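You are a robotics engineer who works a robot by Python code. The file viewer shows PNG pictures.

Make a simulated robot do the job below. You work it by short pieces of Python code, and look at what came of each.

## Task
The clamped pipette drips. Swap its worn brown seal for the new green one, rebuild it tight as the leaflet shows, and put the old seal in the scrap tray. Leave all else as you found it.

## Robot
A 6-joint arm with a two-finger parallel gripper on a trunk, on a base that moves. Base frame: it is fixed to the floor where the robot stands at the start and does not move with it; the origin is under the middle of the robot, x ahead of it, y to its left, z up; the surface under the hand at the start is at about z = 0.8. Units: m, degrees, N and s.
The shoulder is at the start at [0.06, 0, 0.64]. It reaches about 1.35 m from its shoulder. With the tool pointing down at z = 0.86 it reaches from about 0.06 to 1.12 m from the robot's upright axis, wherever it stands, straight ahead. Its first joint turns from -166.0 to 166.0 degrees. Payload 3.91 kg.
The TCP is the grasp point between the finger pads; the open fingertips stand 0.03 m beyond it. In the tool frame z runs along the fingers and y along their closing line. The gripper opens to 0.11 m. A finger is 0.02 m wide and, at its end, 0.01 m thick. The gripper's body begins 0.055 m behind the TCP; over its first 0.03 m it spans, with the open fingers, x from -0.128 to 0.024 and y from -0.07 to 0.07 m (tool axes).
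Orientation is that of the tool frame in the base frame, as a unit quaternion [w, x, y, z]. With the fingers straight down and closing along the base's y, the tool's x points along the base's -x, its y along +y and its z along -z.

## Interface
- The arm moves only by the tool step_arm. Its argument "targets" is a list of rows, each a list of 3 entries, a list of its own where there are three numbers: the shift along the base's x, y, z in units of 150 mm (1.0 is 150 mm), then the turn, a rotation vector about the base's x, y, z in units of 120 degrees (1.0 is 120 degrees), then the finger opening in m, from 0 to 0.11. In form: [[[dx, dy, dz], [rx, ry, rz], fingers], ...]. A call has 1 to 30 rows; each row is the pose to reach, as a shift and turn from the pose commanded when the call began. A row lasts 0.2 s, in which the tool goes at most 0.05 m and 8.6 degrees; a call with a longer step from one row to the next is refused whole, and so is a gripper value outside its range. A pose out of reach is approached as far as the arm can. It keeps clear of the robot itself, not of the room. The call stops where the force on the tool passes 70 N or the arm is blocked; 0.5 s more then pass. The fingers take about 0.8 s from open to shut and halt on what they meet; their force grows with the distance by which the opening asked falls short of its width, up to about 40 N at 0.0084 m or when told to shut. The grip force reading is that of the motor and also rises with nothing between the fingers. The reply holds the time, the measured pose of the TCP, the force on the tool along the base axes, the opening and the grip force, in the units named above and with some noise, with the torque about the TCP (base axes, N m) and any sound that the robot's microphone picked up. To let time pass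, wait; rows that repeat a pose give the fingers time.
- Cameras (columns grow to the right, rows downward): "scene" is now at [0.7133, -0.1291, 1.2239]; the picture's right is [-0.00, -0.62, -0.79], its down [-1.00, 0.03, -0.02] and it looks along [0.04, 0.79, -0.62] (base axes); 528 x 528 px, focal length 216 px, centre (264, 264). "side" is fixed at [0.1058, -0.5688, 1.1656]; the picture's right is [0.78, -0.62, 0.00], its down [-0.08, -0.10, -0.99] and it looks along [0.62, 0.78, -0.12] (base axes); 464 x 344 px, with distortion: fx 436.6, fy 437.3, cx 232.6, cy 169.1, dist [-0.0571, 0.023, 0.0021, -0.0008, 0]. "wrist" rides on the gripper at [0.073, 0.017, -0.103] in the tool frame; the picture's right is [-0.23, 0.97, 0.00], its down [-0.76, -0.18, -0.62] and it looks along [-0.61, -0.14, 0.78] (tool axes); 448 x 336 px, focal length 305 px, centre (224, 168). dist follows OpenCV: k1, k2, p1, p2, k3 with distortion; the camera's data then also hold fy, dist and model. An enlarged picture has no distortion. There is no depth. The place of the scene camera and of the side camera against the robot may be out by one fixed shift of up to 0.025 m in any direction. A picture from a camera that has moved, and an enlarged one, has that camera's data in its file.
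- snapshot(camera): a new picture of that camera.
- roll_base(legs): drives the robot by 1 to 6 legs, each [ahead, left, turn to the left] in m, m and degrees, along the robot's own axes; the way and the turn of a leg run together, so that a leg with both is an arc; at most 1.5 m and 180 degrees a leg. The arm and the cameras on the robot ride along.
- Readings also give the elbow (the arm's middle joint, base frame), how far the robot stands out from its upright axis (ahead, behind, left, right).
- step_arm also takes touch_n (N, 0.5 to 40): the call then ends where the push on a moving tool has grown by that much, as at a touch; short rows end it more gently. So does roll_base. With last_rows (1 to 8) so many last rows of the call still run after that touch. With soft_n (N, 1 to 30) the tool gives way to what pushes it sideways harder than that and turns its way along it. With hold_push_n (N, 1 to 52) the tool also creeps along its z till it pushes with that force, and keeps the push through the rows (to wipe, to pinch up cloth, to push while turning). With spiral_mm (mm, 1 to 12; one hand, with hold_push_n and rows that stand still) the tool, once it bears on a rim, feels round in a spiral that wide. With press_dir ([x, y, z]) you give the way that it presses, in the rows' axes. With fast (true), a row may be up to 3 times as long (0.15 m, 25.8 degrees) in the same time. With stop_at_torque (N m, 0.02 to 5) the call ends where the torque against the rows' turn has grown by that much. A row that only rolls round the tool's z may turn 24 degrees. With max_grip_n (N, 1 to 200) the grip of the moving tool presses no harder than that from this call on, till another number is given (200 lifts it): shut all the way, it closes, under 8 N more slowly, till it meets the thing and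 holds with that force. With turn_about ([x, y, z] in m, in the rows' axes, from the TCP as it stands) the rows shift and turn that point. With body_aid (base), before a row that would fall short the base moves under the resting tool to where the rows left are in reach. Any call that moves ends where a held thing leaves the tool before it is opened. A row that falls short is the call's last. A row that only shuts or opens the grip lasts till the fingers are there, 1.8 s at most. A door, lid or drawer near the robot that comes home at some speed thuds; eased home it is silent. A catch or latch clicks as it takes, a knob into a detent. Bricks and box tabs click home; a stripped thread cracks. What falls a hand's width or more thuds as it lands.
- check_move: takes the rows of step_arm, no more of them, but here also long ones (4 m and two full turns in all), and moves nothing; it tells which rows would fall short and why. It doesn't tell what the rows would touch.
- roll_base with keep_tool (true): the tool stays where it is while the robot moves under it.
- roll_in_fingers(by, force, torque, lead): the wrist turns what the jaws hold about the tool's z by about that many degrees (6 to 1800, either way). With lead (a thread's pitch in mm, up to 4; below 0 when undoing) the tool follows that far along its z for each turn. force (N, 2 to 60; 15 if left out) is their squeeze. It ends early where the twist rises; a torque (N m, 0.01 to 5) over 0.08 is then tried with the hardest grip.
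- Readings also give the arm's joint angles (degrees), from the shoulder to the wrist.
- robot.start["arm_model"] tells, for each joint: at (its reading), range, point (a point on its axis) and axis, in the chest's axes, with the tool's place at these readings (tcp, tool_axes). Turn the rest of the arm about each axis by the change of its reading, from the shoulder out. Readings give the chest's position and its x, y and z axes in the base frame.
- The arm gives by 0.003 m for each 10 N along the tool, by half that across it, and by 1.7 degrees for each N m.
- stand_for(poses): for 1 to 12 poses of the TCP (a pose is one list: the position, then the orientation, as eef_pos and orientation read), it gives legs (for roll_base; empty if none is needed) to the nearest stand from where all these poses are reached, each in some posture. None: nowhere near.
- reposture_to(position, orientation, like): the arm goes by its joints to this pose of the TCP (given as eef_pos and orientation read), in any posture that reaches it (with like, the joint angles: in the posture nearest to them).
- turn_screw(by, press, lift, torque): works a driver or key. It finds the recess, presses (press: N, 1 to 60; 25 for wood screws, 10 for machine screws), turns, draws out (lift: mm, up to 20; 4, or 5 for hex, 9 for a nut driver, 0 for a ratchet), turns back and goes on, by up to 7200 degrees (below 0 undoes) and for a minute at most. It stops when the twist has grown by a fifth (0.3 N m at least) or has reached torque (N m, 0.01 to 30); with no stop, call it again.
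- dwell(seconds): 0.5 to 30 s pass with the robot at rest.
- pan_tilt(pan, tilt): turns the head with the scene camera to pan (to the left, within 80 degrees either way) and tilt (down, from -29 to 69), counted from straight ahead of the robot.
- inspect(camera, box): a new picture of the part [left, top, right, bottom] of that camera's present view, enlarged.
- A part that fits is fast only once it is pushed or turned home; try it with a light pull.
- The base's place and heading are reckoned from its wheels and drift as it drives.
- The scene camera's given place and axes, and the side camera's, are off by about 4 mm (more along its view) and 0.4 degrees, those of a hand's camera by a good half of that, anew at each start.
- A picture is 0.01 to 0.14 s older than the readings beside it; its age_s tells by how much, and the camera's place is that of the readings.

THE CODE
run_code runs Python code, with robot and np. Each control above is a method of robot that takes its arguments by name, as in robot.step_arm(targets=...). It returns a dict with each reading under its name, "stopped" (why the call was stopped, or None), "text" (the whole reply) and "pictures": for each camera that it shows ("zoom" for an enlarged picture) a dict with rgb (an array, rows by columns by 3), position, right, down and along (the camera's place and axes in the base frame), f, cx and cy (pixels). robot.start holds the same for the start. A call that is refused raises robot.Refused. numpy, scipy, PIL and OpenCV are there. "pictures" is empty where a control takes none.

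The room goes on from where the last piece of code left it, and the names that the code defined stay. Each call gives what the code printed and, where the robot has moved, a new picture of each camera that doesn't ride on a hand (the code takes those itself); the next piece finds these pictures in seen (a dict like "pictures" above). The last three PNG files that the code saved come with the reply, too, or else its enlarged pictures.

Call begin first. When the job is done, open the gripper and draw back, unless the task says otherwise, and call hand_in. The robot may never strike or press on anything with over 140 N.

Request:
begin()

```text
The code runs in /workdir/runs/start0.
clock: 0.0
eef_pos: [0.5988, -0.2191, 1.1651]
orientation: [-0.001, 0.0, 1.0, 0.001]
contact_force: [-0.2, 1.0, -1.2]
wrist_torque: [0.01, 0.02, 0.02]
gripper_width: 0.1098
gripper_force: 0.0
joint angles: [22.2, 0.0, 0.0, 80.0, 0.0, 99.8, -22.2]
elbow: [0.1046, -0.0205, 1.2342]
robot x, y, heading: [0.0001, -0.0029, -0.0]
stands out: [0.729, 0.305, 0.305, 0.305]
chest position: [0.0604, 0.0002, 0.6396]
chest axes: [[1.0, 0.0, -0.0028], [0.0, 1.0, 0.0008], [0.0028, -0.0008, 1.0]]
head pan, tilt: [51.8, -2.3]
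at 0 s; pictures: scene, side
```

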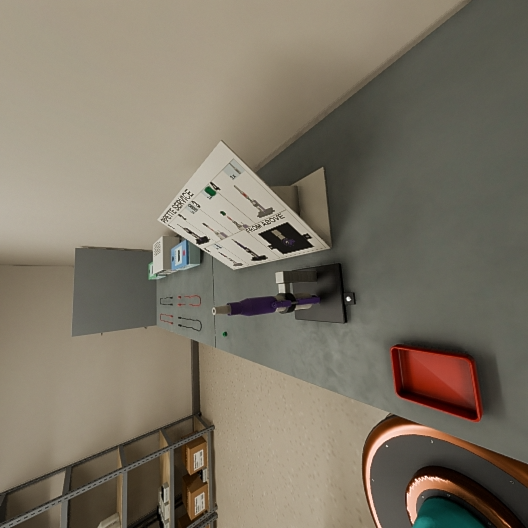

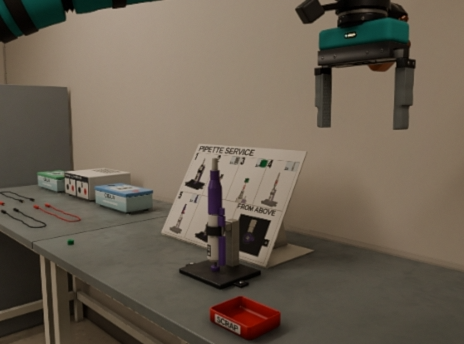

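```python
print(robot.start.keys())
print(robot.start['arm_model'])
print({k:(v if k!='rgb' else v.shape) for k,v in robot.start['pictures']['scene'].items()})
r=robot.inspect(camera='side', box=[160,135,315,270])
r=robot.inspect(camera='side', box=[170,145,270,295])
r=robot.inspect(camera='scene', box=[155,135,335,280])
print(r['text'])
```

```text
dict_keys(['stopped', 'text', 'clock', 'eef_pos', 'orientation', 'contact_force', 'wrist_torque', 'gripper_width', 'gripper_force', 'joint angles', 'elbow', 'robot x, y, heading', 'stands out', 'chest position', 'chest axes', 'head pan, tilt', 'pictures', 'arm_model'])
{'at': [22.22, 0.04, 0.0, 80.03, 0.03, 99.83, -22.22], 'range': [[-164.0, 164.0], [-84.0, 118.0], [0.0, 0.0], [2.0, 147.0], [-164.0, 164.0], [-115.0, 115.0], [-172.0, 172.0]], 'point': [[-0.0014, 0.0004, -0.1493], [-0.0018, 0.0005, 0.0007], [-0.0022, 0.0006, 0.1785], [0.0397, -0.0167, 0.5936], [0.1918, -0.0789, 0.6698], [0.5309, -0.2175, 0.735], [0.5313, -0.2175, 0.665]], 'axis': [[0.0028, -0.0008, -1.0], [0.3782, 0.9257, 0.0004], [0.0, 0.0, 0.0], [0.3782, 0.9257, 0.0004], [0.9114, -0.3724, 0.1752], [0.3781, 0.9258, 0.001], [0.0046, -0.0008, -1.0]], 'slides': [False, False, False, False, False, False, False], 'tcp': [0.5319, -0.2176, 0.53], 'tool_axes': [[-1.0, 0.0, -0.0046], [0.0, 1.0, -0.0008], [0.0046, -0.0008, -1.0]]}
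{'position': array([ 0.7133, -0.1291,  1.2239]), 'right': array([-0.0008, -0.6185, -0.7857]), 'down': array([-0.9992,  0.0321, -0.0242]), 'along': array([ 0.0402,  0.7851, -0.6181]), 'f': 216.5, 'cx': 264.0, 'cy': 264.0, 'age_s': 0.073, 'rgb': (528, 528, 3)}
2.93 times; it has an f, cx and cy of its own
at 0 s; pictures: 002_zoom.png, 003_zoom.png, 004_zoom.png
```

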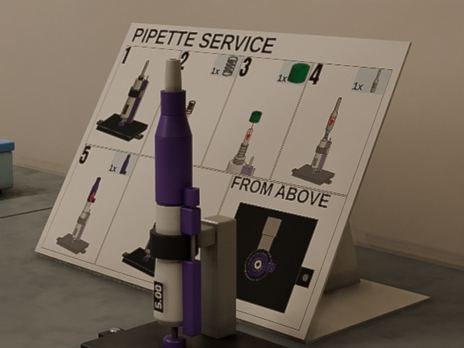

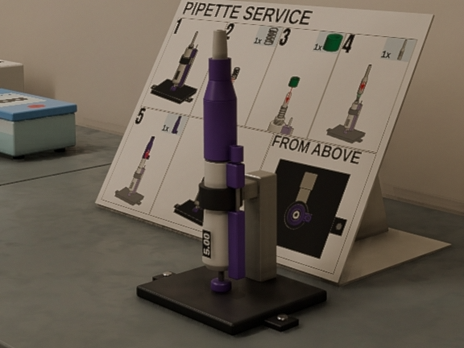

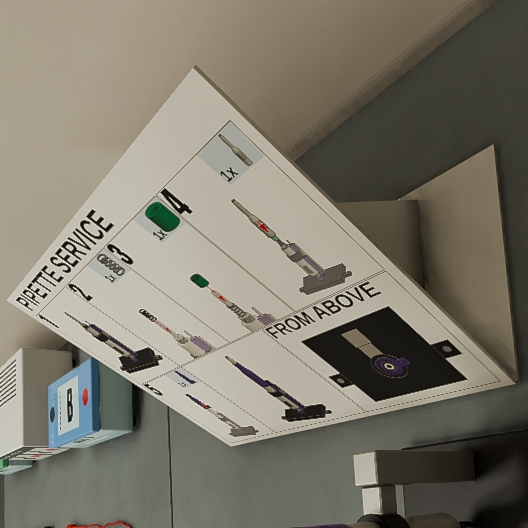

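```python
import cv2
from PIL import Image
from scipy.spatial.transform import Rotation as R
def ray(p,u,v):
    if p.get('dist') is not None:
        K=np.array([[p['f'],0,p['cx']],[0,p.get('fy',p['f']),p['cy']],[0,0,1]])
        x,y=cv2.undistortPoints(np.array([[[u,v]]],float),K,np.array(p['dist'],float))[0,0]
    else:
        x=(u-p['cx'])/p['f']; y=(v-p['cy'])/p.get('fy',p['f'])
    d=np.array(p['along'])+x*np.array(p['right'])+y*np.array(p['down'])
    return np.array(p['position']),d/np.linalg.norm(d)
def tri(*obs):
    A=np.zeros((3,3));b=np.zeros(3);rs=[]
    for p,u,v in obs:
        o,d=ray(p,u,v);M=np.eye(3)-np.outer(d,d);A+=M;b+=M@o;rs.append((o,M))
    X=np.linalg.solve(A,b)
    return X,[round(float(np.linalg.norm(M@(X-o))),4) for o,M in rs]
def onz(p,u,v,z):
    o,d=ray(p,u,v);return o+d*(z-o[2])/d[2]
def proj(p,X):
    d=np.array(X)-np.array(p['position'])
    x=d@np.array(p['right']);y=d@np.array(p['down']);z=d@np.array(p['along'])
    if p.get('dist') is not None:
        K=np.array([[p['f'],0,p['cx']],[0,p.get('fy',p['f']),p['cy']],[0,0,1]])
        return cv2.projectPoints(np.array([[x,y,z]]),np.zeros(3),np.zeros(3),K,np.array(p['dist'],float))[0][0,0]
    return np.array([p['cx']+p['f']*x/z,p['cy']+p.get('fy',p['f'])*y/z])
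def save(p,name,s=1):
    im=Image.fromarray(p['rgb'] if isinstance(p,dict) else p)
    if s!=1: im=im.resize((int(im.width*s),int(im.height*s)),Image.LANCZOS)
    im.save(name)
np.set_printoptions(precision=4,suppress=True)
S0=robot.start['pictures']
print({k:v for k,v in S0['side'].items() if k!='rgb'})
print('top',tri((S0['scene'],213,310),(S0['side'],215,158)))
print('knob',tri((S0['scene'],317,299),(S0['side'],216,268)))
print('green',tri((S0['scene'],225,333),(S0['side'],71,242)))
print('tray',tri((S0['scene'],435,381),(S0['side'],245,312)))
w=robot.snapshot(camera='wrist')
print(w['text'], w['pictures'].keys())
print({k:v for k,v in w['pictures']['wrist'].items() if k!='rgb'})
save(w['pictures']['wrist'],'w.png',2)
```

```text
{'position': array([ 0.1058, -0.5688,  1.1656]), 'right': array([ 0.7835, -0.6214,  0.    ]), 'down': array([-0.077 , -0.0971, -0.9923]), 'along': array([ 0.6166,  0.7775, -0.1239]), 'f': 436.6, 'cx': 232.6, 'cy': 169.1, 'fy': 437.3, 'dist': array([-0.0571,  0.023 ,  0.0021, -0.0008,  0.    ]), 'model': 'radial', 'age_s': 0.07}
top (array([0.6558, 0.1869, 1.0745]), [0.0017, 0.0017])
knob (array([0.6541, 0.1808, 0.8297]), [0.0006, 0.0006])
green (array([0.481 , 0.6294, 0.817 ]), [0.0017, 0.0017])
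tray (array([ 0.558 , -0.0319,  0.8345]), [0.0005, 0.0005])
taken dict_keys(['wrist'])
{'position': array([ 0.5257, -0.2019,  1.2697]), 'right': array([ 0.2252,  0.9744, -0.0009]), 'down': array([ 0.7628, -0.1758,  0.6223]), 'along': array([ 0.6062, -0.1407, -0.7828]), 'f': 305.0, 'cx': 224.0, 'cy': 168.0, 'age_s': 0.073}
at 0 s; pictures: w.png
```

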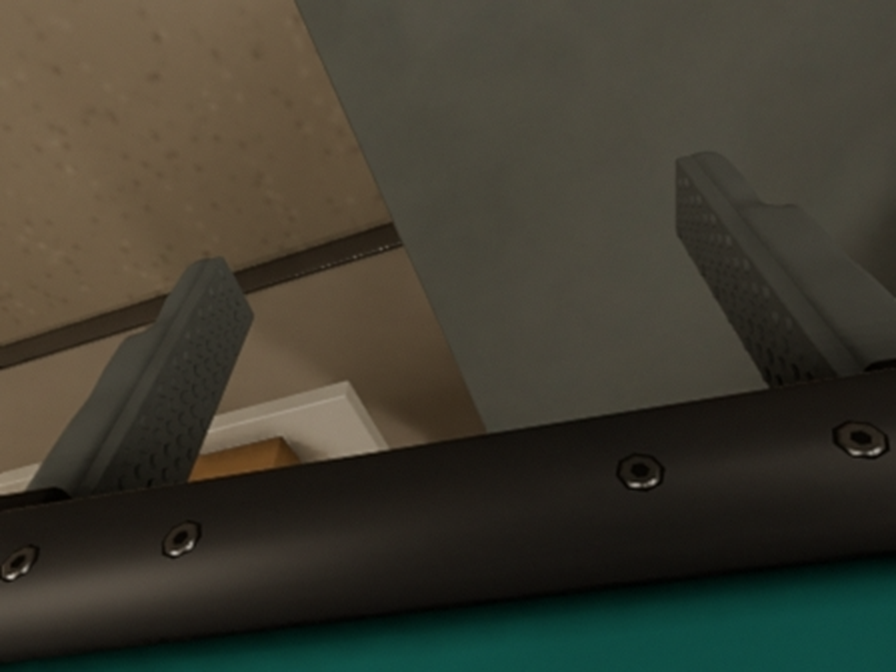

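```python
r=robot.inspect(camera='scene', box=[200,255,330,345])
r=robot.inspect(camera='side', box=[40,215,110,270])
r=robot.inspect(camera='side', box=[180,150,260,215])
print('leaf TR',tri((S0['scene'],222,141),(S0['side'],306,151)))
print('leaf TL',tri((S0['scene'],158,219),(S0['side'],199,144)))
print('leaf BL',tri((S0['scene'],233,268),(S0['side'],162,232)))
print('leaf BR',tri((S0['scene'],331,248),(S0['side'],266,267)))
```

```text
leaf TR (array([0.9098, 0.1561, 1.0777]), [0.001, 0.001])
leaf TL (array([0.8744, 0.571 , 1.0749]), [0.0011, 0.0011])
leaf BL (array([0.732 , 0.5656, 0.8184]), [0.0032, 0.0032])
leaf BR (array([0.7687, 0.1471, 0.8178]), [0.0032, 0.0032])
at 0 s; pictures: 006_zoom.png, 007_zoom.png, 008_zoom.png
```

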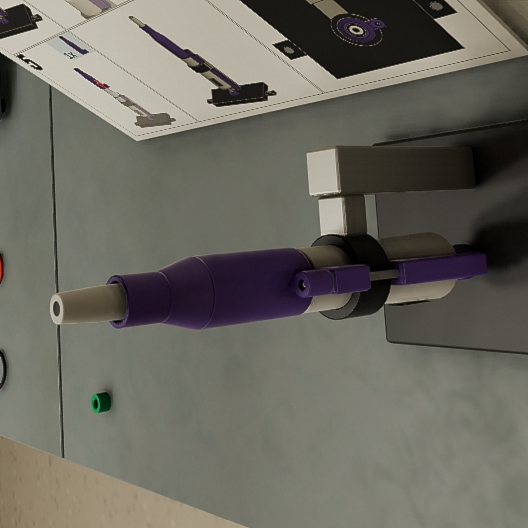

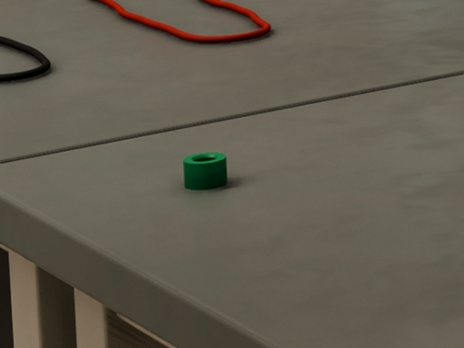

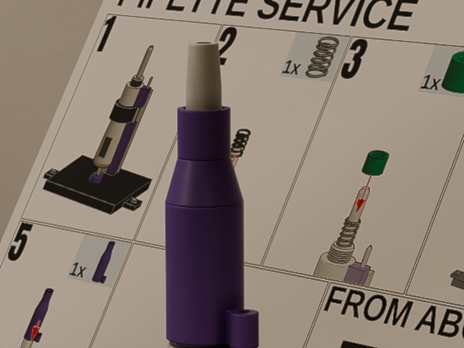

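```python
last=robot.dwell(seconds=0.5)
G=0.11
def Rq(q): return R.from_quat([q[1],q[2],q[3],q[0]])
def qR(r):
    x,y,z,w=r.as_quat(); return [float(w),float(x),float(y),float(z)]
def pose(): return np.array(last['eef_pos']),Rq(last['orientation'])
DOWN=R.from_matrix(np.array([[-1,0,0],[0,1,0],[0,0,-1]]).T)
def ori(yaw=0,pitch=0):
    # pitch>0: the fingers lean to the hand's forward (+x at yaw 0)
    return R.from_euler('z',yaw,degrees=True)*R.from_euler('y',-pitch,degrees=True)*DOWN
def brief(r=None):
    r=r or last
    p,o=np.array(r['eef_pos']),Rq(r['orientation'])
    e=(o*DOWN.inv()).as_euler('ZYX',degrees=True)
    print('t',r['clock'],'p',p,'ypr',np.round(e,1),'F',r['contact_force'],'T',r['wrist_torque'],'w',r['gripper_width'],'gf',r['gripper_force'],'stop',r['stopped'])
def rows_to(p,o,g,step=0.04,astep=7,n=None):
    p0,o0=pose()
    d=np.array(p)-p0 if p is not None else np.zeros(3)
    rv=(o*o0.inv()).as_rotvec(degrees=True) if o is not None else np.zeros(3)
    if n is None: n=max(1,int(np.ceil(np.linalg.norm(d)/step)),int(np.ceil(np.linalg.norm(rv)/astep)))
    return [[list(map(float,d*(i+1)/n/0.15)),list(map(float,rv*(i+1)/n/120)),float(g)] for i in range(n)]
def go(p=None,o=None,g=None,step=0.04,astep=7,quiet=False,**kw):
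    global last,G
    if g is not None: G=g
    for k in range(6):
        rows=rows_to(p,o,G,step,astep)
        done=len(rows)<=30
        last=robot.step_arm(targets=rows[:30],**kw)
        if done or last['stopped']: break
    if not quiet: brief()
    return last
def rel(d=(0,0,0),rv=(0,0,0),g=None,step=0.04,astep=7,n=None,hold=0,quiet=False,**kw):
    global last,G
    if g is not None: G=g
    d=np.array(d,float);rv=np.array(rv,float)
    if n is None: n=max(1,int(np.ceil(np.linalg.norm(d)/step)),int(np.ceil(np.linalg.norm(rv)/astep)))
    rows=[[list(map(float,d*(i+1)/n/0.15)),list(map(float,rv*(i+1)/n/120)),float(G)] for i in range(n)]
    rows+= [rows[-1]]*hold
    last=robot.step_arm(targets=rows,**kw)
    if not quiet: brief()
    return last
def snap(c='wrist'):
    return robot.snapshot(camera=c)['pictures'][c]
def zoom(c,box):
    return robot.inspect(camera=c,box=[int(round(b)) for b in box])['pictures']['zoom']
brief()
print(robot.check_move(targets=rows_to([0.55,0.36,1.22],ori(0,30),0.11))['text'])
go([0.55,-0.2,1.25],ori(0,0))
print({k:v for k,v in last['pictures']['scene'].items() if k!='rgb'})
print(last['text'])
```

```text
t 0.5 p [ 0.599  -0.219   1.1648] ypr [0.  0.1 0.2] F [0.3, -0.6, 0.7] T [-0.01, 0.04, -0.01] w 0.1098 gf 0.0 stop None
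every row is in reach
t 2.2 p [ 0.5498 -0.1983  1.2508] ypr [0.  0.1 0.2] F [-0.4, -0.1, -0.2] T [-0.03, 0.01, -0.01] w 0.1098 gf 0.0 stop None
Traceback (most recent call last):
  File "code4", line 50, in <module>
    print({k:v for k,v in last['pictures']['scene'].items() if k!='rgb'})
                          ~~~~~~~~~~~~~~~~^^^^^^^^^
KeyError: 'scene'
at 2 s; pictures: scene, side
```

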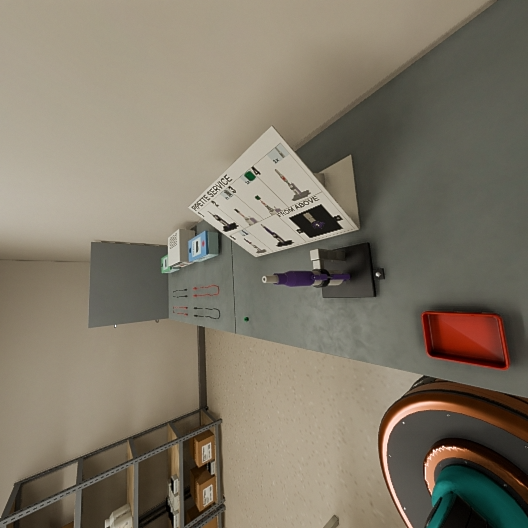

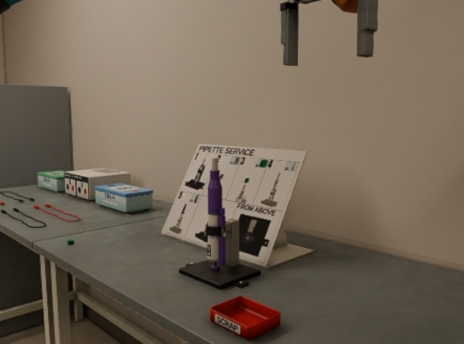

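```python
print(last['text'])
print({k:v for k,v in seen['scene'].items() if k!='rgb'})
p,o=pose()
print('scene in tool',o.inv().apply(seen['scene']['position']-p),o.inv().apply(seen['scene']['along']),o.inv().apply(seen['scene']['right']))
p0=np.array(robot.start['eef_pos']);o0=Rq(robot.start['orientation'])
print('scene in tool0',o0.inv().apply(S0['scene']['position']-p0),o0.inv().apply(S0['scene']['along']))
```

```text
clock: 2.2
eef_pos: [0.5498, -0.1983, 1.2508]
orientation: [-0.001, 0.0, 1.0, 0.002]
contact_force: [-0.4, -0.1, -0.2]
wrist_torque: [-0.03, 0.01, -0.01]
gripper_width: 0.1098
gripper_force: 0.0
joint angles: [22.2, -2.2, 0.0, 73.0, 0.0, 109.2, -22.2]
elbow: [0.0838, -0.0094, 1.2342]
joints allow a turn about the tool's z of: [170.0, -120.0]
robot x, y, heading: [0.0001, -0.0029, -0.0]
stands out: [0.68, 0.305, 0.305, 0.305]
chest position: [0.0603, 0.0003, 0.6396]
chest axes: [[1.0, 0.0, -0.0026], [0.0, 1.0, 0.0007], [0.0026, -0.0007, 1.0]]
head pan, tilt: [51.7, -2.3]
{'position': array([ 0.6643, -0.1087,  1.3095]), 'right': array([-0.0017, -0.618 , -0.7862]), 'down': array([-0.9992,  0.0321, -0.0231]), 'along': array([ 0.0396,  0.7855, -0.6176]), 'f': 216.5, 'cx': 264.0, 'cy': 264.0, 'age_s': 0.094}
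scene in tool [-0.1144  0.0898 -0.0586] [-0.0408  0.783   0.6207] [ 0.0001 -0.6211  0.7837]
scene in tool0 [-0.1144  0.0901 -0.0588] [-0.0414  0.7839  0.6196]
at 2 s; pictures: none, as the robot has not moved
```

```python
go([0.45,0.30,1.28],ori(0,0))
r=robot.pan_tilt(pan=0,tilt=-29)
print(r['text'])
s=snap('scene');print({k:v for k,v in s.items() if k!='rgb'})
w=snap();save(w,'w.png',2)
```

```text
t 5.4 p [0.4471 0.3002 1.2827] ypr [ 0.  -0.5 -0.3] F [0.2, 0.1, 0.3] T [-0.02, -0.03, -0.01] w 0.1098 gf 0.1 stop None
clock: 7.0
eef_pos: [0.4473, 0.3029, 1.2798]
orientation: [0.003, 0.0, 1.0, -0.003]
contact_force: [0.2, -0.1, -0.9]
wrist_torque: [0.02, 0.01, 0.0]
gripper_width: 0.1098
gripper_force: 0.2
joint angles: [-38.2, -4.4, 0.0, 71.7, -0.6, 112.6, 38.0]
elbow: [0.0607, -0.0028, 1.2358]
robot x, y, heading: [0.0001, -0.0029, -0.0]
stands out: [0.61, 0.305, 0.372, 0.305]
chest position: [0.0618, 0.0007, 0.6383]
chest axes: [[1.0, 0.0, -0.0021], [0.0, 1.0, -0.0009], [0.0021, 0.0009, 1.0]]
head pan, tilt: [0.0, -28.6]
{'position': array([0.6103, 0.3022, 1.3223]), 'right': array([ 0.0003, -1.    ,  0.0071]), 'down': array([-0.8752, -0.0037, -0.4837]), 'along': array([ 0.4837, -0.006 , -0.8752]), 'f': 216.5, 'cx': 264.0, 'cy': 264.0, 'age_s': 0.085}
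at 7 s; pictures: scene, side, w.png
```

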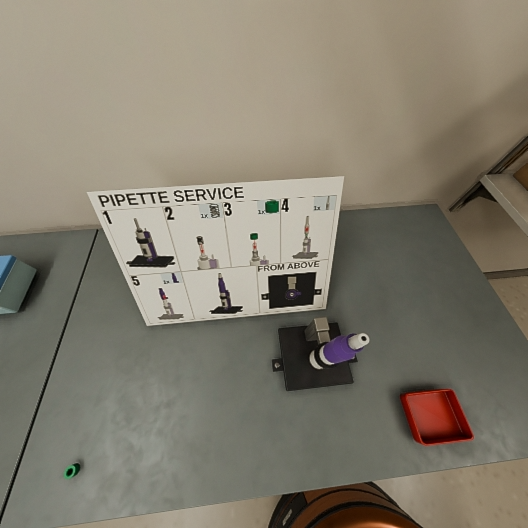

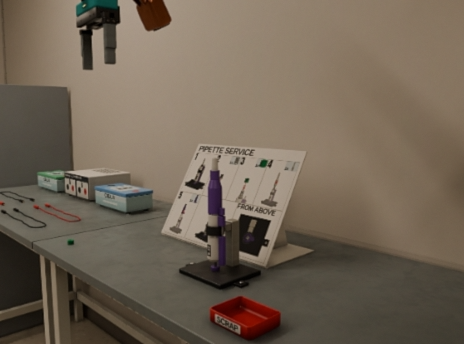

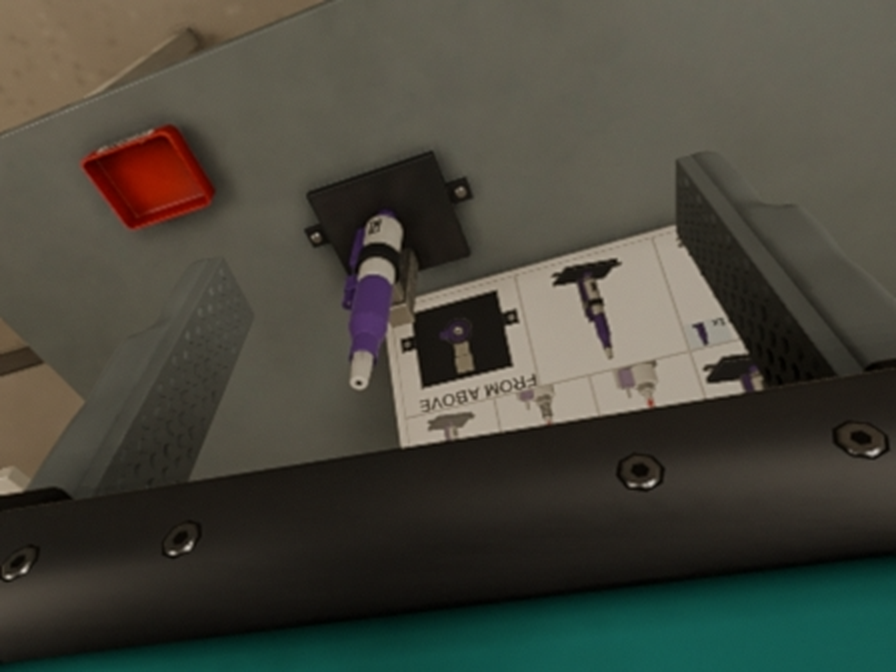

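```python
S1=seen['scene']
go([0.47,0.38,1.25],ori(0,30))
go([0.48,0.38,1.02],ori(0,30))
s=snap('scene');S2=s
```

```text
t 8.6 p [0.4726 0.3812 1.2499] ypr [ -0.  -29.7   0.1] F [-0.1, 0.0, 0.5] T [0.0, -0.03, 0.01] w 0.1098 gf 0.0 stop None
t 11.3 p [0.4792 0.3774 1.0198] ypr [  0.1 -30.3  -0.3] F [0.3, -0.8, -0.1] T [-0.01, -0.01, 0.03] w 0.1098 gf 0.1 stop None
at 11 s; pictures: scene, side
```

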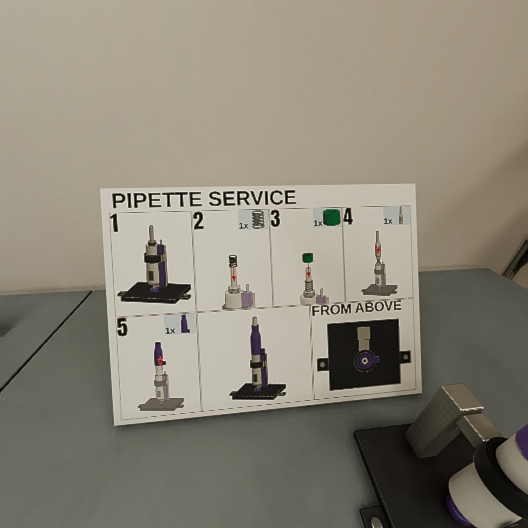

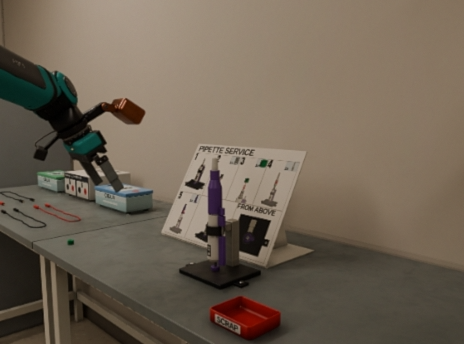

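```python
a=[zoom('scene',b)['rgb'] for b in ([100,208,204,312],[185,208,289,312],[255,205,359,309],[325,200,429,304],[110,312,214,416],[205,308,309,412],[310,298,414,402])]
save(np.hstack(a[:2]),'a.png',1.5);save(np.hstack(a[2:4]),'b.png',1.5);save(np.hstack(a[4:]),'c.png',1.2)
```

```text
at 11 s; pictures: a.png, b.png, c.png
```

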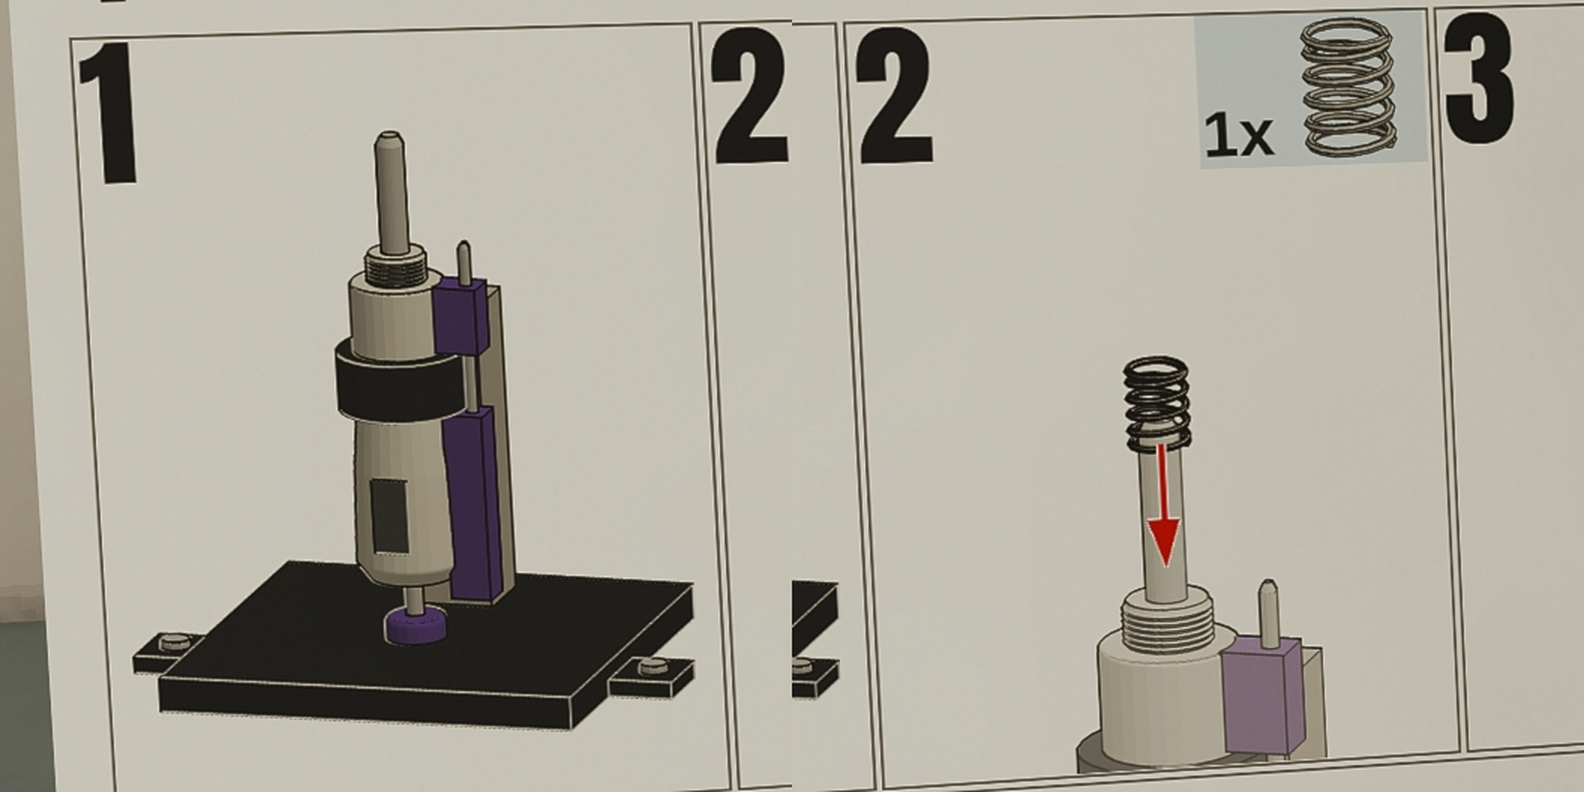

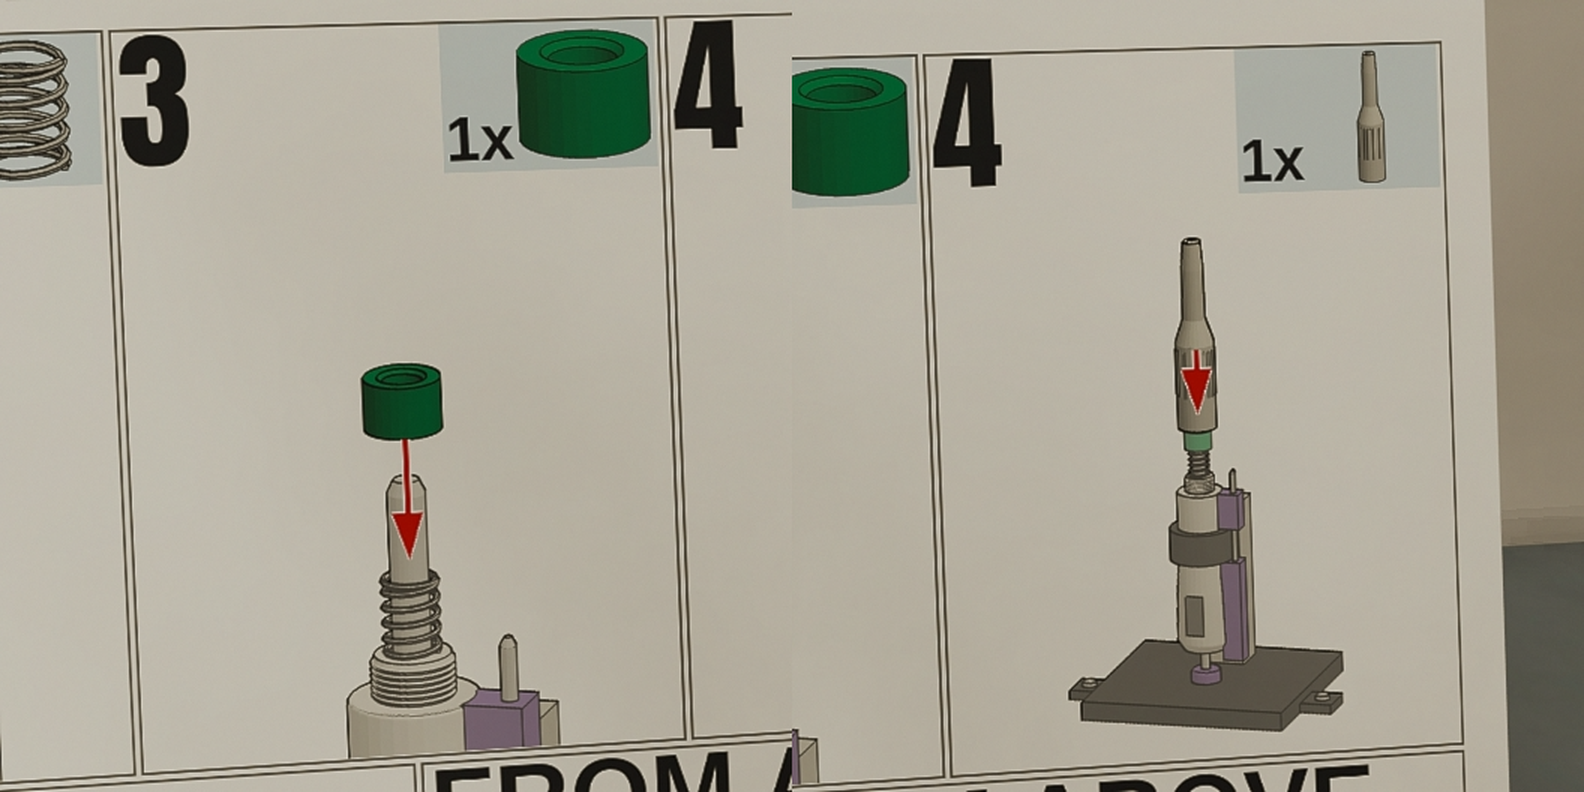

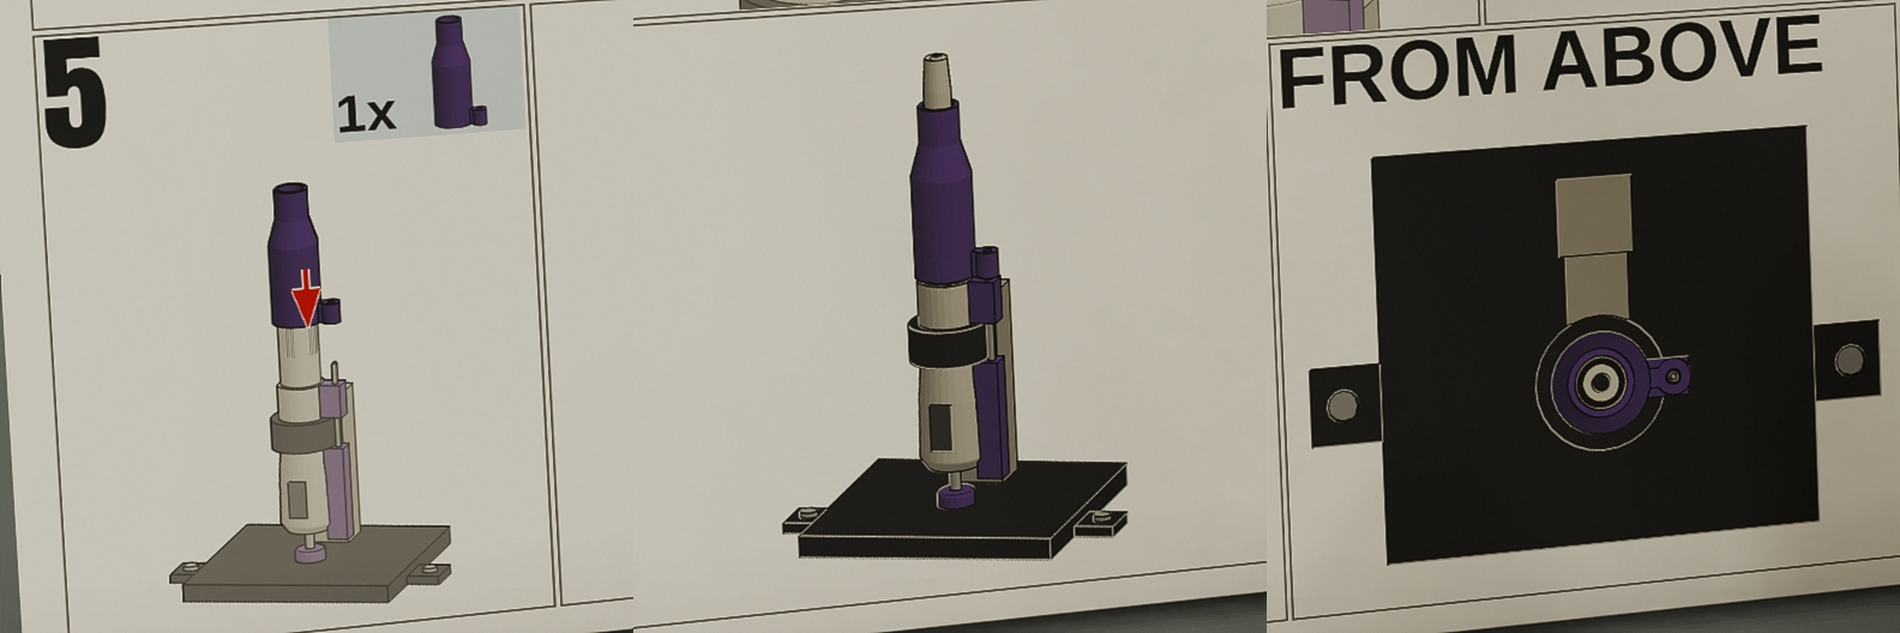

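```python
for nm,uv in dict(tabBR=(438,204),tabR=(527,345),front1=(527,460),front2=(30,524),tray=(437,417),green=(72,470)).items(): print(nm,onz(S1,*uv,0.812))
go([0.47,0.38,1.22],ori(0,30))
go([0.655,0.185,1.20],ori(0,0))
go([0.655,0.185,1.14],ori(0,0))
last=robot.dwell(seconds=0.5);brief();print(last['text'])
w=snap();save(w,'w.png',2)
print(proj(w,[0.6558,0.1869,1.0745]))
```

```text
tabBR [ 1.1144 -0.2589  0.812 ]
tabR [ 0.6866 -0.2932  0.812 ]
front1 [ 0.4897 -0.1767  0.812 ]
front2 [0.4124 0.6754 0.812 ]
tray [ 0.5536 -0.0381  0.812 ]
green [0.4774 0.6359 0.812 ]
t 13.2 p [0.4718 0.3818 1.219 ] ypr [  0.2 -29.5  -0.3] F [0.5, 0.7, -0.4] T [-0.06, 0.04, -0.01] w 0.1098 gf 0.1 stop None
t 15.3 p [0.6513 0.185  1.1981] ypr [-0.1 -0.1  0.2] F [0.7, 0.5, 0.7] T [0.0, 0.02, 0.03] w 0.1098 gf 0.0 stop None
t 16.3 p [0.6544 0.1833 1.1407] ypr [-0.1 -0.1  0.2] F [0.2, 0.7, 0.0] T [-0.01, 0.03, 0.0] w 0.1098 gf 0.1 stop None
t 16.8 p [0.6544 0.1833 1.1406] ypr [-0.1 -0.2  0.2] F [0.5, -0.1, 0.5] T [-0.02, 0.0, 0.03] w 0.1098 gf 0.1 stop None
clock: 16.8
eef_pos: [0.6544, 0.1833, 1.1406]
orientation: [0.002, 0.001, 1.0, 0.002]
contact_force: [0.5, -0.1, 0.5]
mean force: [0.11, 0.04, 0.23]
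wrist_torque: [-0.02, 0.0, 0.03]
gripper_width: 0.1098
gripper_force: 0.1
joint angles: [-17.1, 3.4, 0.0, 78.8, 0.1, 97.4, 17.2]
elbow: [0.1365, 0.0248, 1.2311]
robot x, y, heading: [0.0001, -0.0029, -0.0]
stands out: [0.818, 0.305, 0.305, 0.305]
chest position: [0.0625, -0.0003, 0.6391]
chest axes: [[1.0, 0.0, -0.0032], [0.0, 1.0, -0.0007], [0.0032, 0.0007, 1.0]]
head pan, tilt: [0.0, -28.6]
[229.7267  87.2464]
at 17 s; pictures: scene, side, w.png
```

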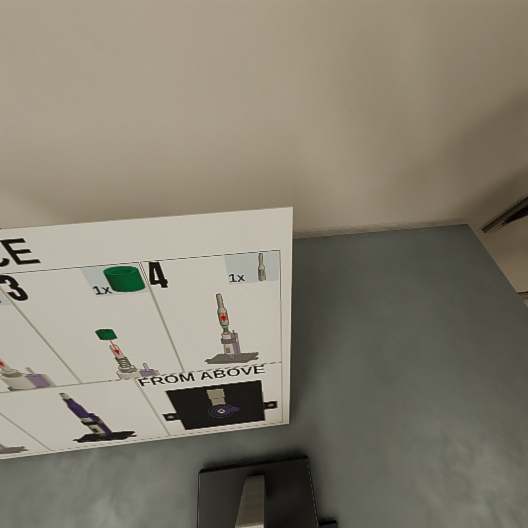

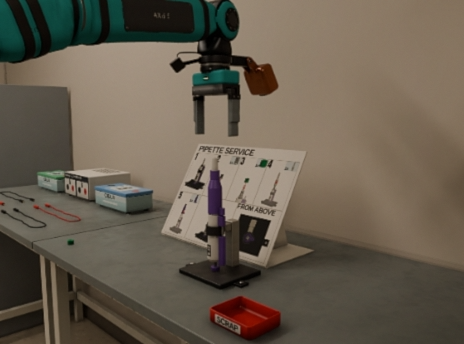

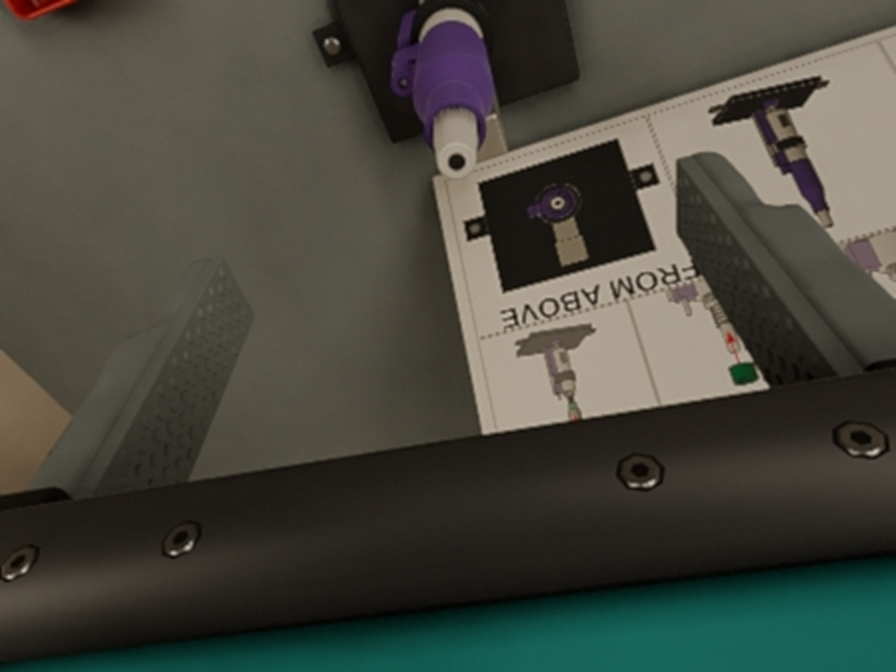

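```python
from scipy import ndimage as ndi
def zat(c,X,p,half=37):
    u,v=proj(p,X);H,W=p['rgb'].shape[:2];hv=half*H/W
    u=np.clip(u,half,W-half);v=np.clip(v,hv,H-hv)
    return zoom(c,[u-half,v-hv,u+half,v+hv])
def findhole(z,X):
    g=cv2.GaussianBlur(z['rgb'].astype(np.float32).mean(2),(0,0),1.5)
    u0,v0=proj(z,X);best=None
    wh=np.percentile(g,97)
    lab,n=ndi.label(g<wh*0.55)
    for i in range(1,n+1):
        m=lab==i;a=m.sum()
        if a<300 or a>9000: continue
        ring=ndi.binary_dilation(m,iterations=12)&~ndi.binary_dilation(m,iterations=5)
        if np.percentile(g[ring],15)<wh*0.65: continue
        v,u=ndi.center_of_mass(m);d=np.hypot(u-u0,v-v0)
        if best is None or d<best[0]: best=(d,u+0.5,v+0.5,a)
    return best
def meas(n=3):
    ps=[];qs=[]
    global last
    for i in range(n):
        last=robot.dwell(seconds=0.5);ps.append(last['eef_pos']);qs.append(Rq(last['orientation']))
    return np.mean(ps,0),R.concatenate(qs).mean()
TIP=np.array([0.6558,0.1869,1.072])
obs=[];th=[]
def view(p,o):
    go(p,o,quiet=True)
    P,O=meas(1)
    w=snap();z=zat('wrist',TIP,w,45)
    b=findhole(z,TIP)
    obs.append(dict(P=P,O=O,w=w,z=z,b=b));print(P,b)
    im=z['rgb'].copy()
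    if b: cv2.drawMarker(im,(int(b[1]),int(b[2])),(255,0,0),cv2.MARKER_CROSS,15,1)
    th.append(cv2.resize(im,(336,252)))
for yaw in (0,45,90,0,-45,-90):
    view([0.655,0.185,1.13],ori(yaw,0))
for p,yaw in (([0.655,0.24,1.15],-90),([0.60,0.185,1.2],0),([0.64,0.23,1.15],0),([0.64,0.14,1.15],0),([0.655,0.185,1.115],0),([0.625,0.185,1.125],0)):
    view(p,ori(yaw,0))
save(np.vstack([np.hstack(th[i:i+4]) for i in (0,4,8)]),'a.png')
print({k:v for k,v in obs[-1]['z'].items() if k!='rgb'})
```

```text
[0.6559 0.1849 1.1298] (np.float64(21.106475634259), np.float64(213.95866364665912), np.float64(148.14892412231032), np.int64(1766))
[0.6562 0.1843 1.1302] (np.float64(19.559988230816746), np.float64(235.75875706214688), np.float64(152.1717514124294), np.int64(1770))
[0.6561 0.1857 1.1299] (np.float64(13.996215661924989), np.float64(224.13786982248521), np.float64(154.12958579881658), np.int64(1690))
[0.6553 0.1854 1.1304] (np.float64(23.568544081997615), np.float64(222.62817483756646), np.float64(145.3422917897224), np.int64(1693))
[0.6539 0.185  1.13  ] (np.float64(18.483657542378484), np.float64(228.19827586206895), np.float64(150.183908045977), np.int64(1740))
[0.6546 0.1845 1.1316] (np.float64(21.862262518886357), np.float64(212.16551126516464), np.float64(149.76169844020797), np.int64(1731))
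[0.6557 0.2397 1.1496] (np.float64(27.788767643747015), np.float64(216.23026315789474), np.float64(142.30701754385964), np.int64(912))
[0.6002 0.1847 1.1994] (np.float64(23.010884974786087), np.float64(219.64804469273744), np.float64(146.0405027932961), np.int64(716))
[0.6399 0.2299 1.1497] (np.float64(28.15860089783826), np.float64(235.50253592561285), np.float64(142.3284023668639), np.int64(1183))
[0.6382 0.1418 1.1519] (np.float64(34.18908547757238), np.float64(202.87517531556801), np.float64(142.71458625525946), np.int64(1426))
[0.6556 0.1835 1.1115] (np.float64(35.0078767454093), np.float64(217.50198906016908), np.float64(134.3115365489806), np.int64(2011))
[0.6262 0.1856 1.1279] (np.float64(36.78119316280974), np.float64(220.2176386913229), np.float64(132.2972972972973), np.int64(1406))
{'position': array([0.553 , 0.2023, 1.2298]), 'right': array([0.2222, 0.975 , 0.0023]), 'down': array([ 0.7613, -0.175 ,  0.6242]), 'along': array([ 0.6091, -0.1369, -0.7813]), 'f': 1518.1, 'cx': 164.3, 'cy': 309.9, 'age_s': 0.072}
at 42 s; pictures: scene, side, a.png
```

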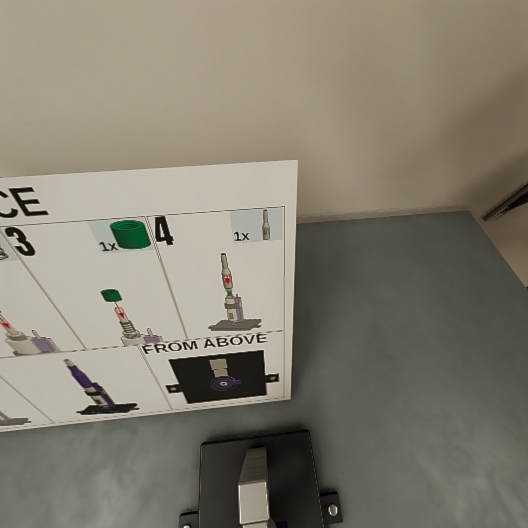

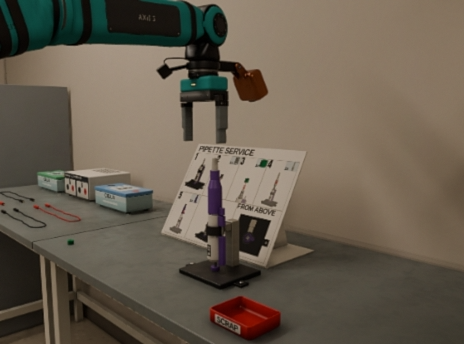

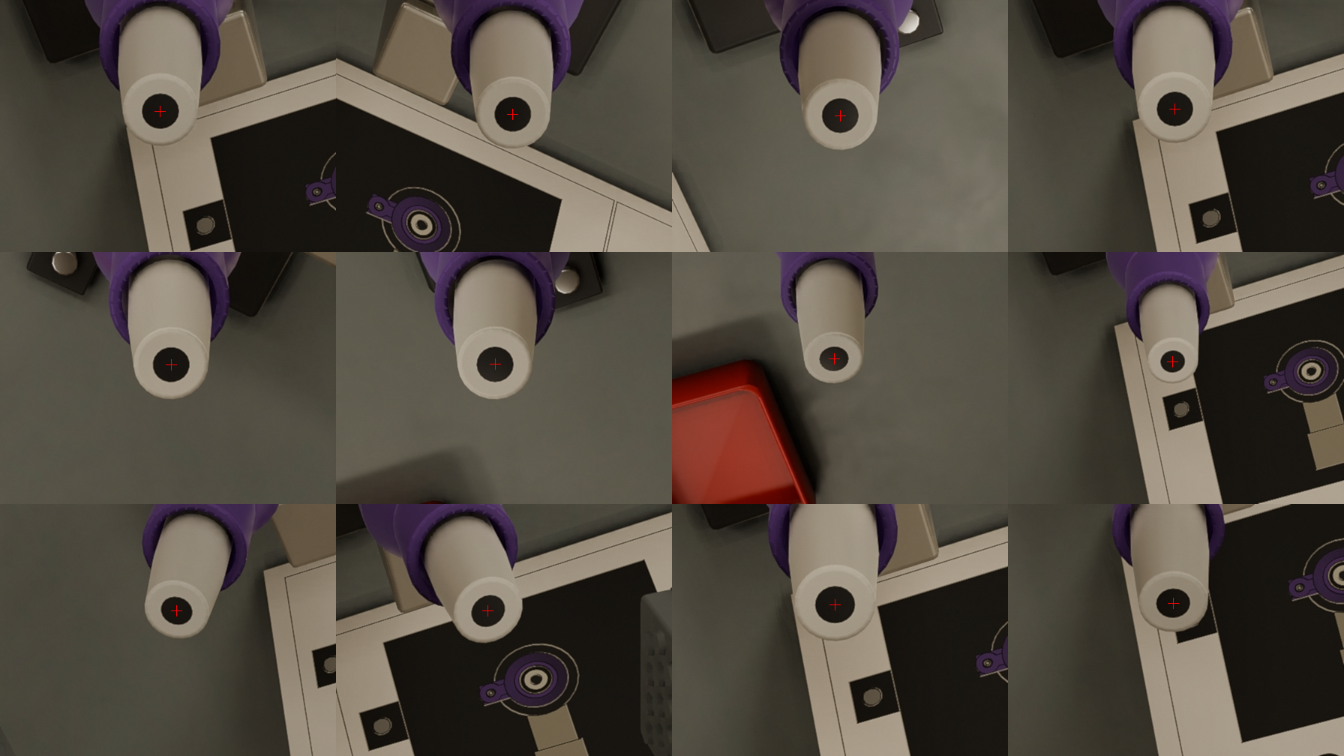

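```python
from scipy.optimize import least_squares
def corr(p,c):
    M=np.array([p['right'],p['down'],p['along']]).T
    M2=M@R.from_rotvec(c[3:6]).as_matrix()
    q=dict(p);q['position']=np.array(p['position'])+M@c[:3];q['right'],q['down'],q['along']=M2.T
    return q
def res(x,full=True):
    r=[]
    for ob in obs:
        q=corr(ob['z'],x[3:]);dist=(x[:3]-q['position'])@q['along']
        r+=list((proj(q,x[:3])-np.array(ob['b'][1:3]))*dist/q['f']/0.0005)
    if full: r+=list(x[3:6]/0.0025)+list(x[6:9]/np.radians(0.25))
    return np.array(r)
sol=least_squares(res,np.r_[TIP,np.zeros(6)],x_scale=1e-3)
print(sol.x[:6],np.degrees(sol.x[6:]));print(np.round(res(sol.x,False).reshape(-1,2)*0.5,2))
print(np.sqrt(np.diag(np.linalg.inv(sol.jac.T@sol.jac))))
for ob in obs:
    O=ob['O'];print(O.inv().apply(ob['z']['position']-ob['P']),O.inv().apply(ob['z']['along']),np.round((O*DOWN.inv()).as_euler('ZYX',degrees=True),2),ob['z']['position']-ob['w']['position'])
```

```text
[ 0.6552  0.1872  1.0616  0.0001 -0.0019 -0.002 ] [-0.0337  0.0265  0.1385]
[[ 0.71 -0.46]
 [-0.93 -0.43]
 [ 0.45 -0.43]
 [ 0.05 -0.04]
 [-1.25 -0.57]
 [ 0.37 -0.  ]
 [-0.38 -0.15]
 [ 0.13  0.26]
 [ 0.32  0.17]
 [ 0.27  0.55]
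 [ 0.21  0.64]
 [ 0.05  0.37]]
[0.0002 0.0002 0.0028 0.0007 0.0017 0.002  0.0034 0.0032 0.0037]
[ 0.0719  0.0172 -0.1051] [-0.6058 -0.1422  0.7828] [-0.11 -0.11 -0.34] [0. 0. 0.]
[ 0.0709  0.0177 -0.1048] [-0.605  -0.1378  0.7843] [45.03  0.11  0.04] [0. 0. 0.]
[ 0.0724  0.0171 -0.1048] [-0.6067 -0.1396  0.7826] [90.    0.16  0.  ] [0. 0. 0.]
[ 0.0741  0.0163 -0.104 ] [-0.6083 -0.1413  0.7811] [0.11 0.34 0.  ] [0. 0. 0.]
[ 0.0723  0.018  -0.1039] [-0.6074 -0.141   0.7818] [-44.77  -0.47   0.07] [0. 0. 0.]
[ 0.0723  0.0171 -0.1022] [-0.6065 -0.1417  0.7824] [-90.16  -0.24  -0.08] [0. 0. 0.]
[ 0.0729  0.018  -0.1032] [-0.607  -0.1408  0.7821] [-90.16   0.32  -0.16] [0. 0. 0.]
[ 0.0736  0.0181 -0.103 ] [-0.6073 -0.1428  0.7816] [0.12 0.23 0.23] [0. 0. 0.]
[ 0.0742  0.0181 -0.1032] [-0.6086 -0.1404  0.7809] [ 0.11 -0.23 -0.11] [0. 0. 0.]
[ 0.0724  0.0154 -0.102 ] [-0.6064 -0.1377  0.7831] [-0.46 -0.23  0.  ] [0. 0. 0.]
[ 0.073   0.0183 -0.1058] [-0.6053 -0.1431  0.7829] [0.23 0.34 0.12] [0. 0. 0.]
[ 0.0729  0.017  -0.102 ] [-0.607  -0.1393  0.7825] [ 0.23 -0.11 -0.  ] [0. 0. 0.]
at 42 s; pictures: none, as the robot has not moved
```

```python
CT=np.array([0.073,0.017,-0.103])
def axes_t():
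    M=np.mean([ob['O'].inv().as_matrix()@np.array([ob['z']['right'],ob['z']['down'],ob['z']['along']]).T for ob in obs],0)
    U,_,V=np.linalg.svd(M);return U@V
MT=axes_t()
def fromtool(p,P,O):
    q=dict(p);q['position']=P+O.apply(CT);q['right'],q['down'],q['along']=(O.as_matrix()@MT).T;return q
def res2(x,full=True):
    r=[]
    for ob in obs:
        q=corr(fromtool(ob['z'],ob['P'],ob['O']),x[3:]);dist=(x[:3]-q['position'])@q['along']
        r+=list((proj(q,x[:3])-np.array(ob['b'][1:3]))*dist/q['f']/0.0005)
    if full: r+=list(x[3:6]/0.0025)+list(x[6:9]/np.radians(0.25))
    return np.array(r)
sol2=least_squares(res2,np.r_[TIP,np.zeros(6)],x_scale=1e-3)
print(sol2.x[:6],np.degrees(sol2.x[6:]));print(np.round(res2(sol2.x,False).reshape(-1,2)*0.5,2))
for i in range(8):
    last=robot.dwell(seconds=1.0);w=snap();z=zoom('wrist',[212,94,302,161]);b=findhole(z,sol.x[:3])
    print(last['eef_pos'],last['orientation'],z['position'],z['along'],np.round(b[1:3],1),last['joint angles'])
```

```text
[0.6552 0.1871 1.0653 0.0005 0.0005 0.    ] [0.1482 0.04   0.0559]
[[ 0.38  0.53]
 [ 0.09  0.73]
 [ 0.4  -0.03]
 [-1.26 -0.77]
 [-0.4  -0.24]
 [ 0.09 -0.44]
 [ 0.49  0.22]
 [ 0.21 -0.12]
 [-0.27 -0.73]
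 [-0.3   0.01]
 [ 0.64  0.92]
 [-0.04 -0.07]]
[0.6263, 0.1856, 1.1279] [0.001, -0.002, 1.0, 0.0] [0.553  0.2023 1.2298] [ 0.6091 -0.1369 -0.7812] [115.6 191.9] [-18.2, 0.5, 0.0, 83.6, 0.0, 95.6, 18.0]
[0.6263, 0.1856, 1.1279] [0.001, -0.002, 1.0, 0.0] [0.553  0.2022 1.2298] [ 0.6091 -0.1369 -0.7813] [115.7 191.8] [-18.2, 0.5, 0.0, 83.6, 0.0, 95.6, 18.0]
[0.6263, 0.1856, 1.1279] [0.001, -0.002, 1.0, 0.0] [0.553  0.2023 1.2298] [ 0.6091 -0.1369 -0.7813] [115.6 191.9] [-18.2, 0.5, 0.0, 83.6, 0.0, 95.6, 18.0]
[0.6263, 0.1856, 1.1279] [0.001, -0.002, 1.0, 0.0] [0.553  0.2023 1.2298] [ 0.6091 -0.1369 -0.7812] [115.5 191.9] [-18.2, 0.5, 0.0, 83.6, 0.0, 95.6, 18.0]
[0.6263, 0.1856, 1.1279] [0.001, -0.002, 1.0, 0.0] [0.553  0.2023 1.2298] [ 0.6091 -0.1369 -0.7812] [115.6 191.8] [-18.2, 0.5, 0.0, 83.6, 0.0, 95.6, 18.0]
[0.6263, 0.1856, 1.1279] [0.001, -0.002, 1.0, 0.0] [0.553  0.2022 1.2298] [ 0.6091 -0.1369 -0.7813] [115.6 191.9] [-18.2, 0.5, 0.0, 83.6, 0.0, 95.6, 18.0]
[0.6263, 0.1856, 1.1279] [0.001, -0.002, 1.0, 0.0] [0.553  0.2023 1.2298] [ 0.6091 -0.1369 -0.7812] [115.6 191.8] [-18.2, 0.5, 0.0, 83.6, 0.0, 95.6, 18.0]
[0.6263, 0.1856, 1.1279] [0.001, -0.002, 1.0, 0.0] [0.553  0.2023 1.2298] [ 0.6091 -0.1369 -0.7812] [115.6 191.7] [-18.2, 0.5, 0.0, 83.6, 0.0, 95.6, 18.0]
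at 50 s; pictures: scene, side, 101_zoom.png, 104_zoom.png, 107_zoom.png
```

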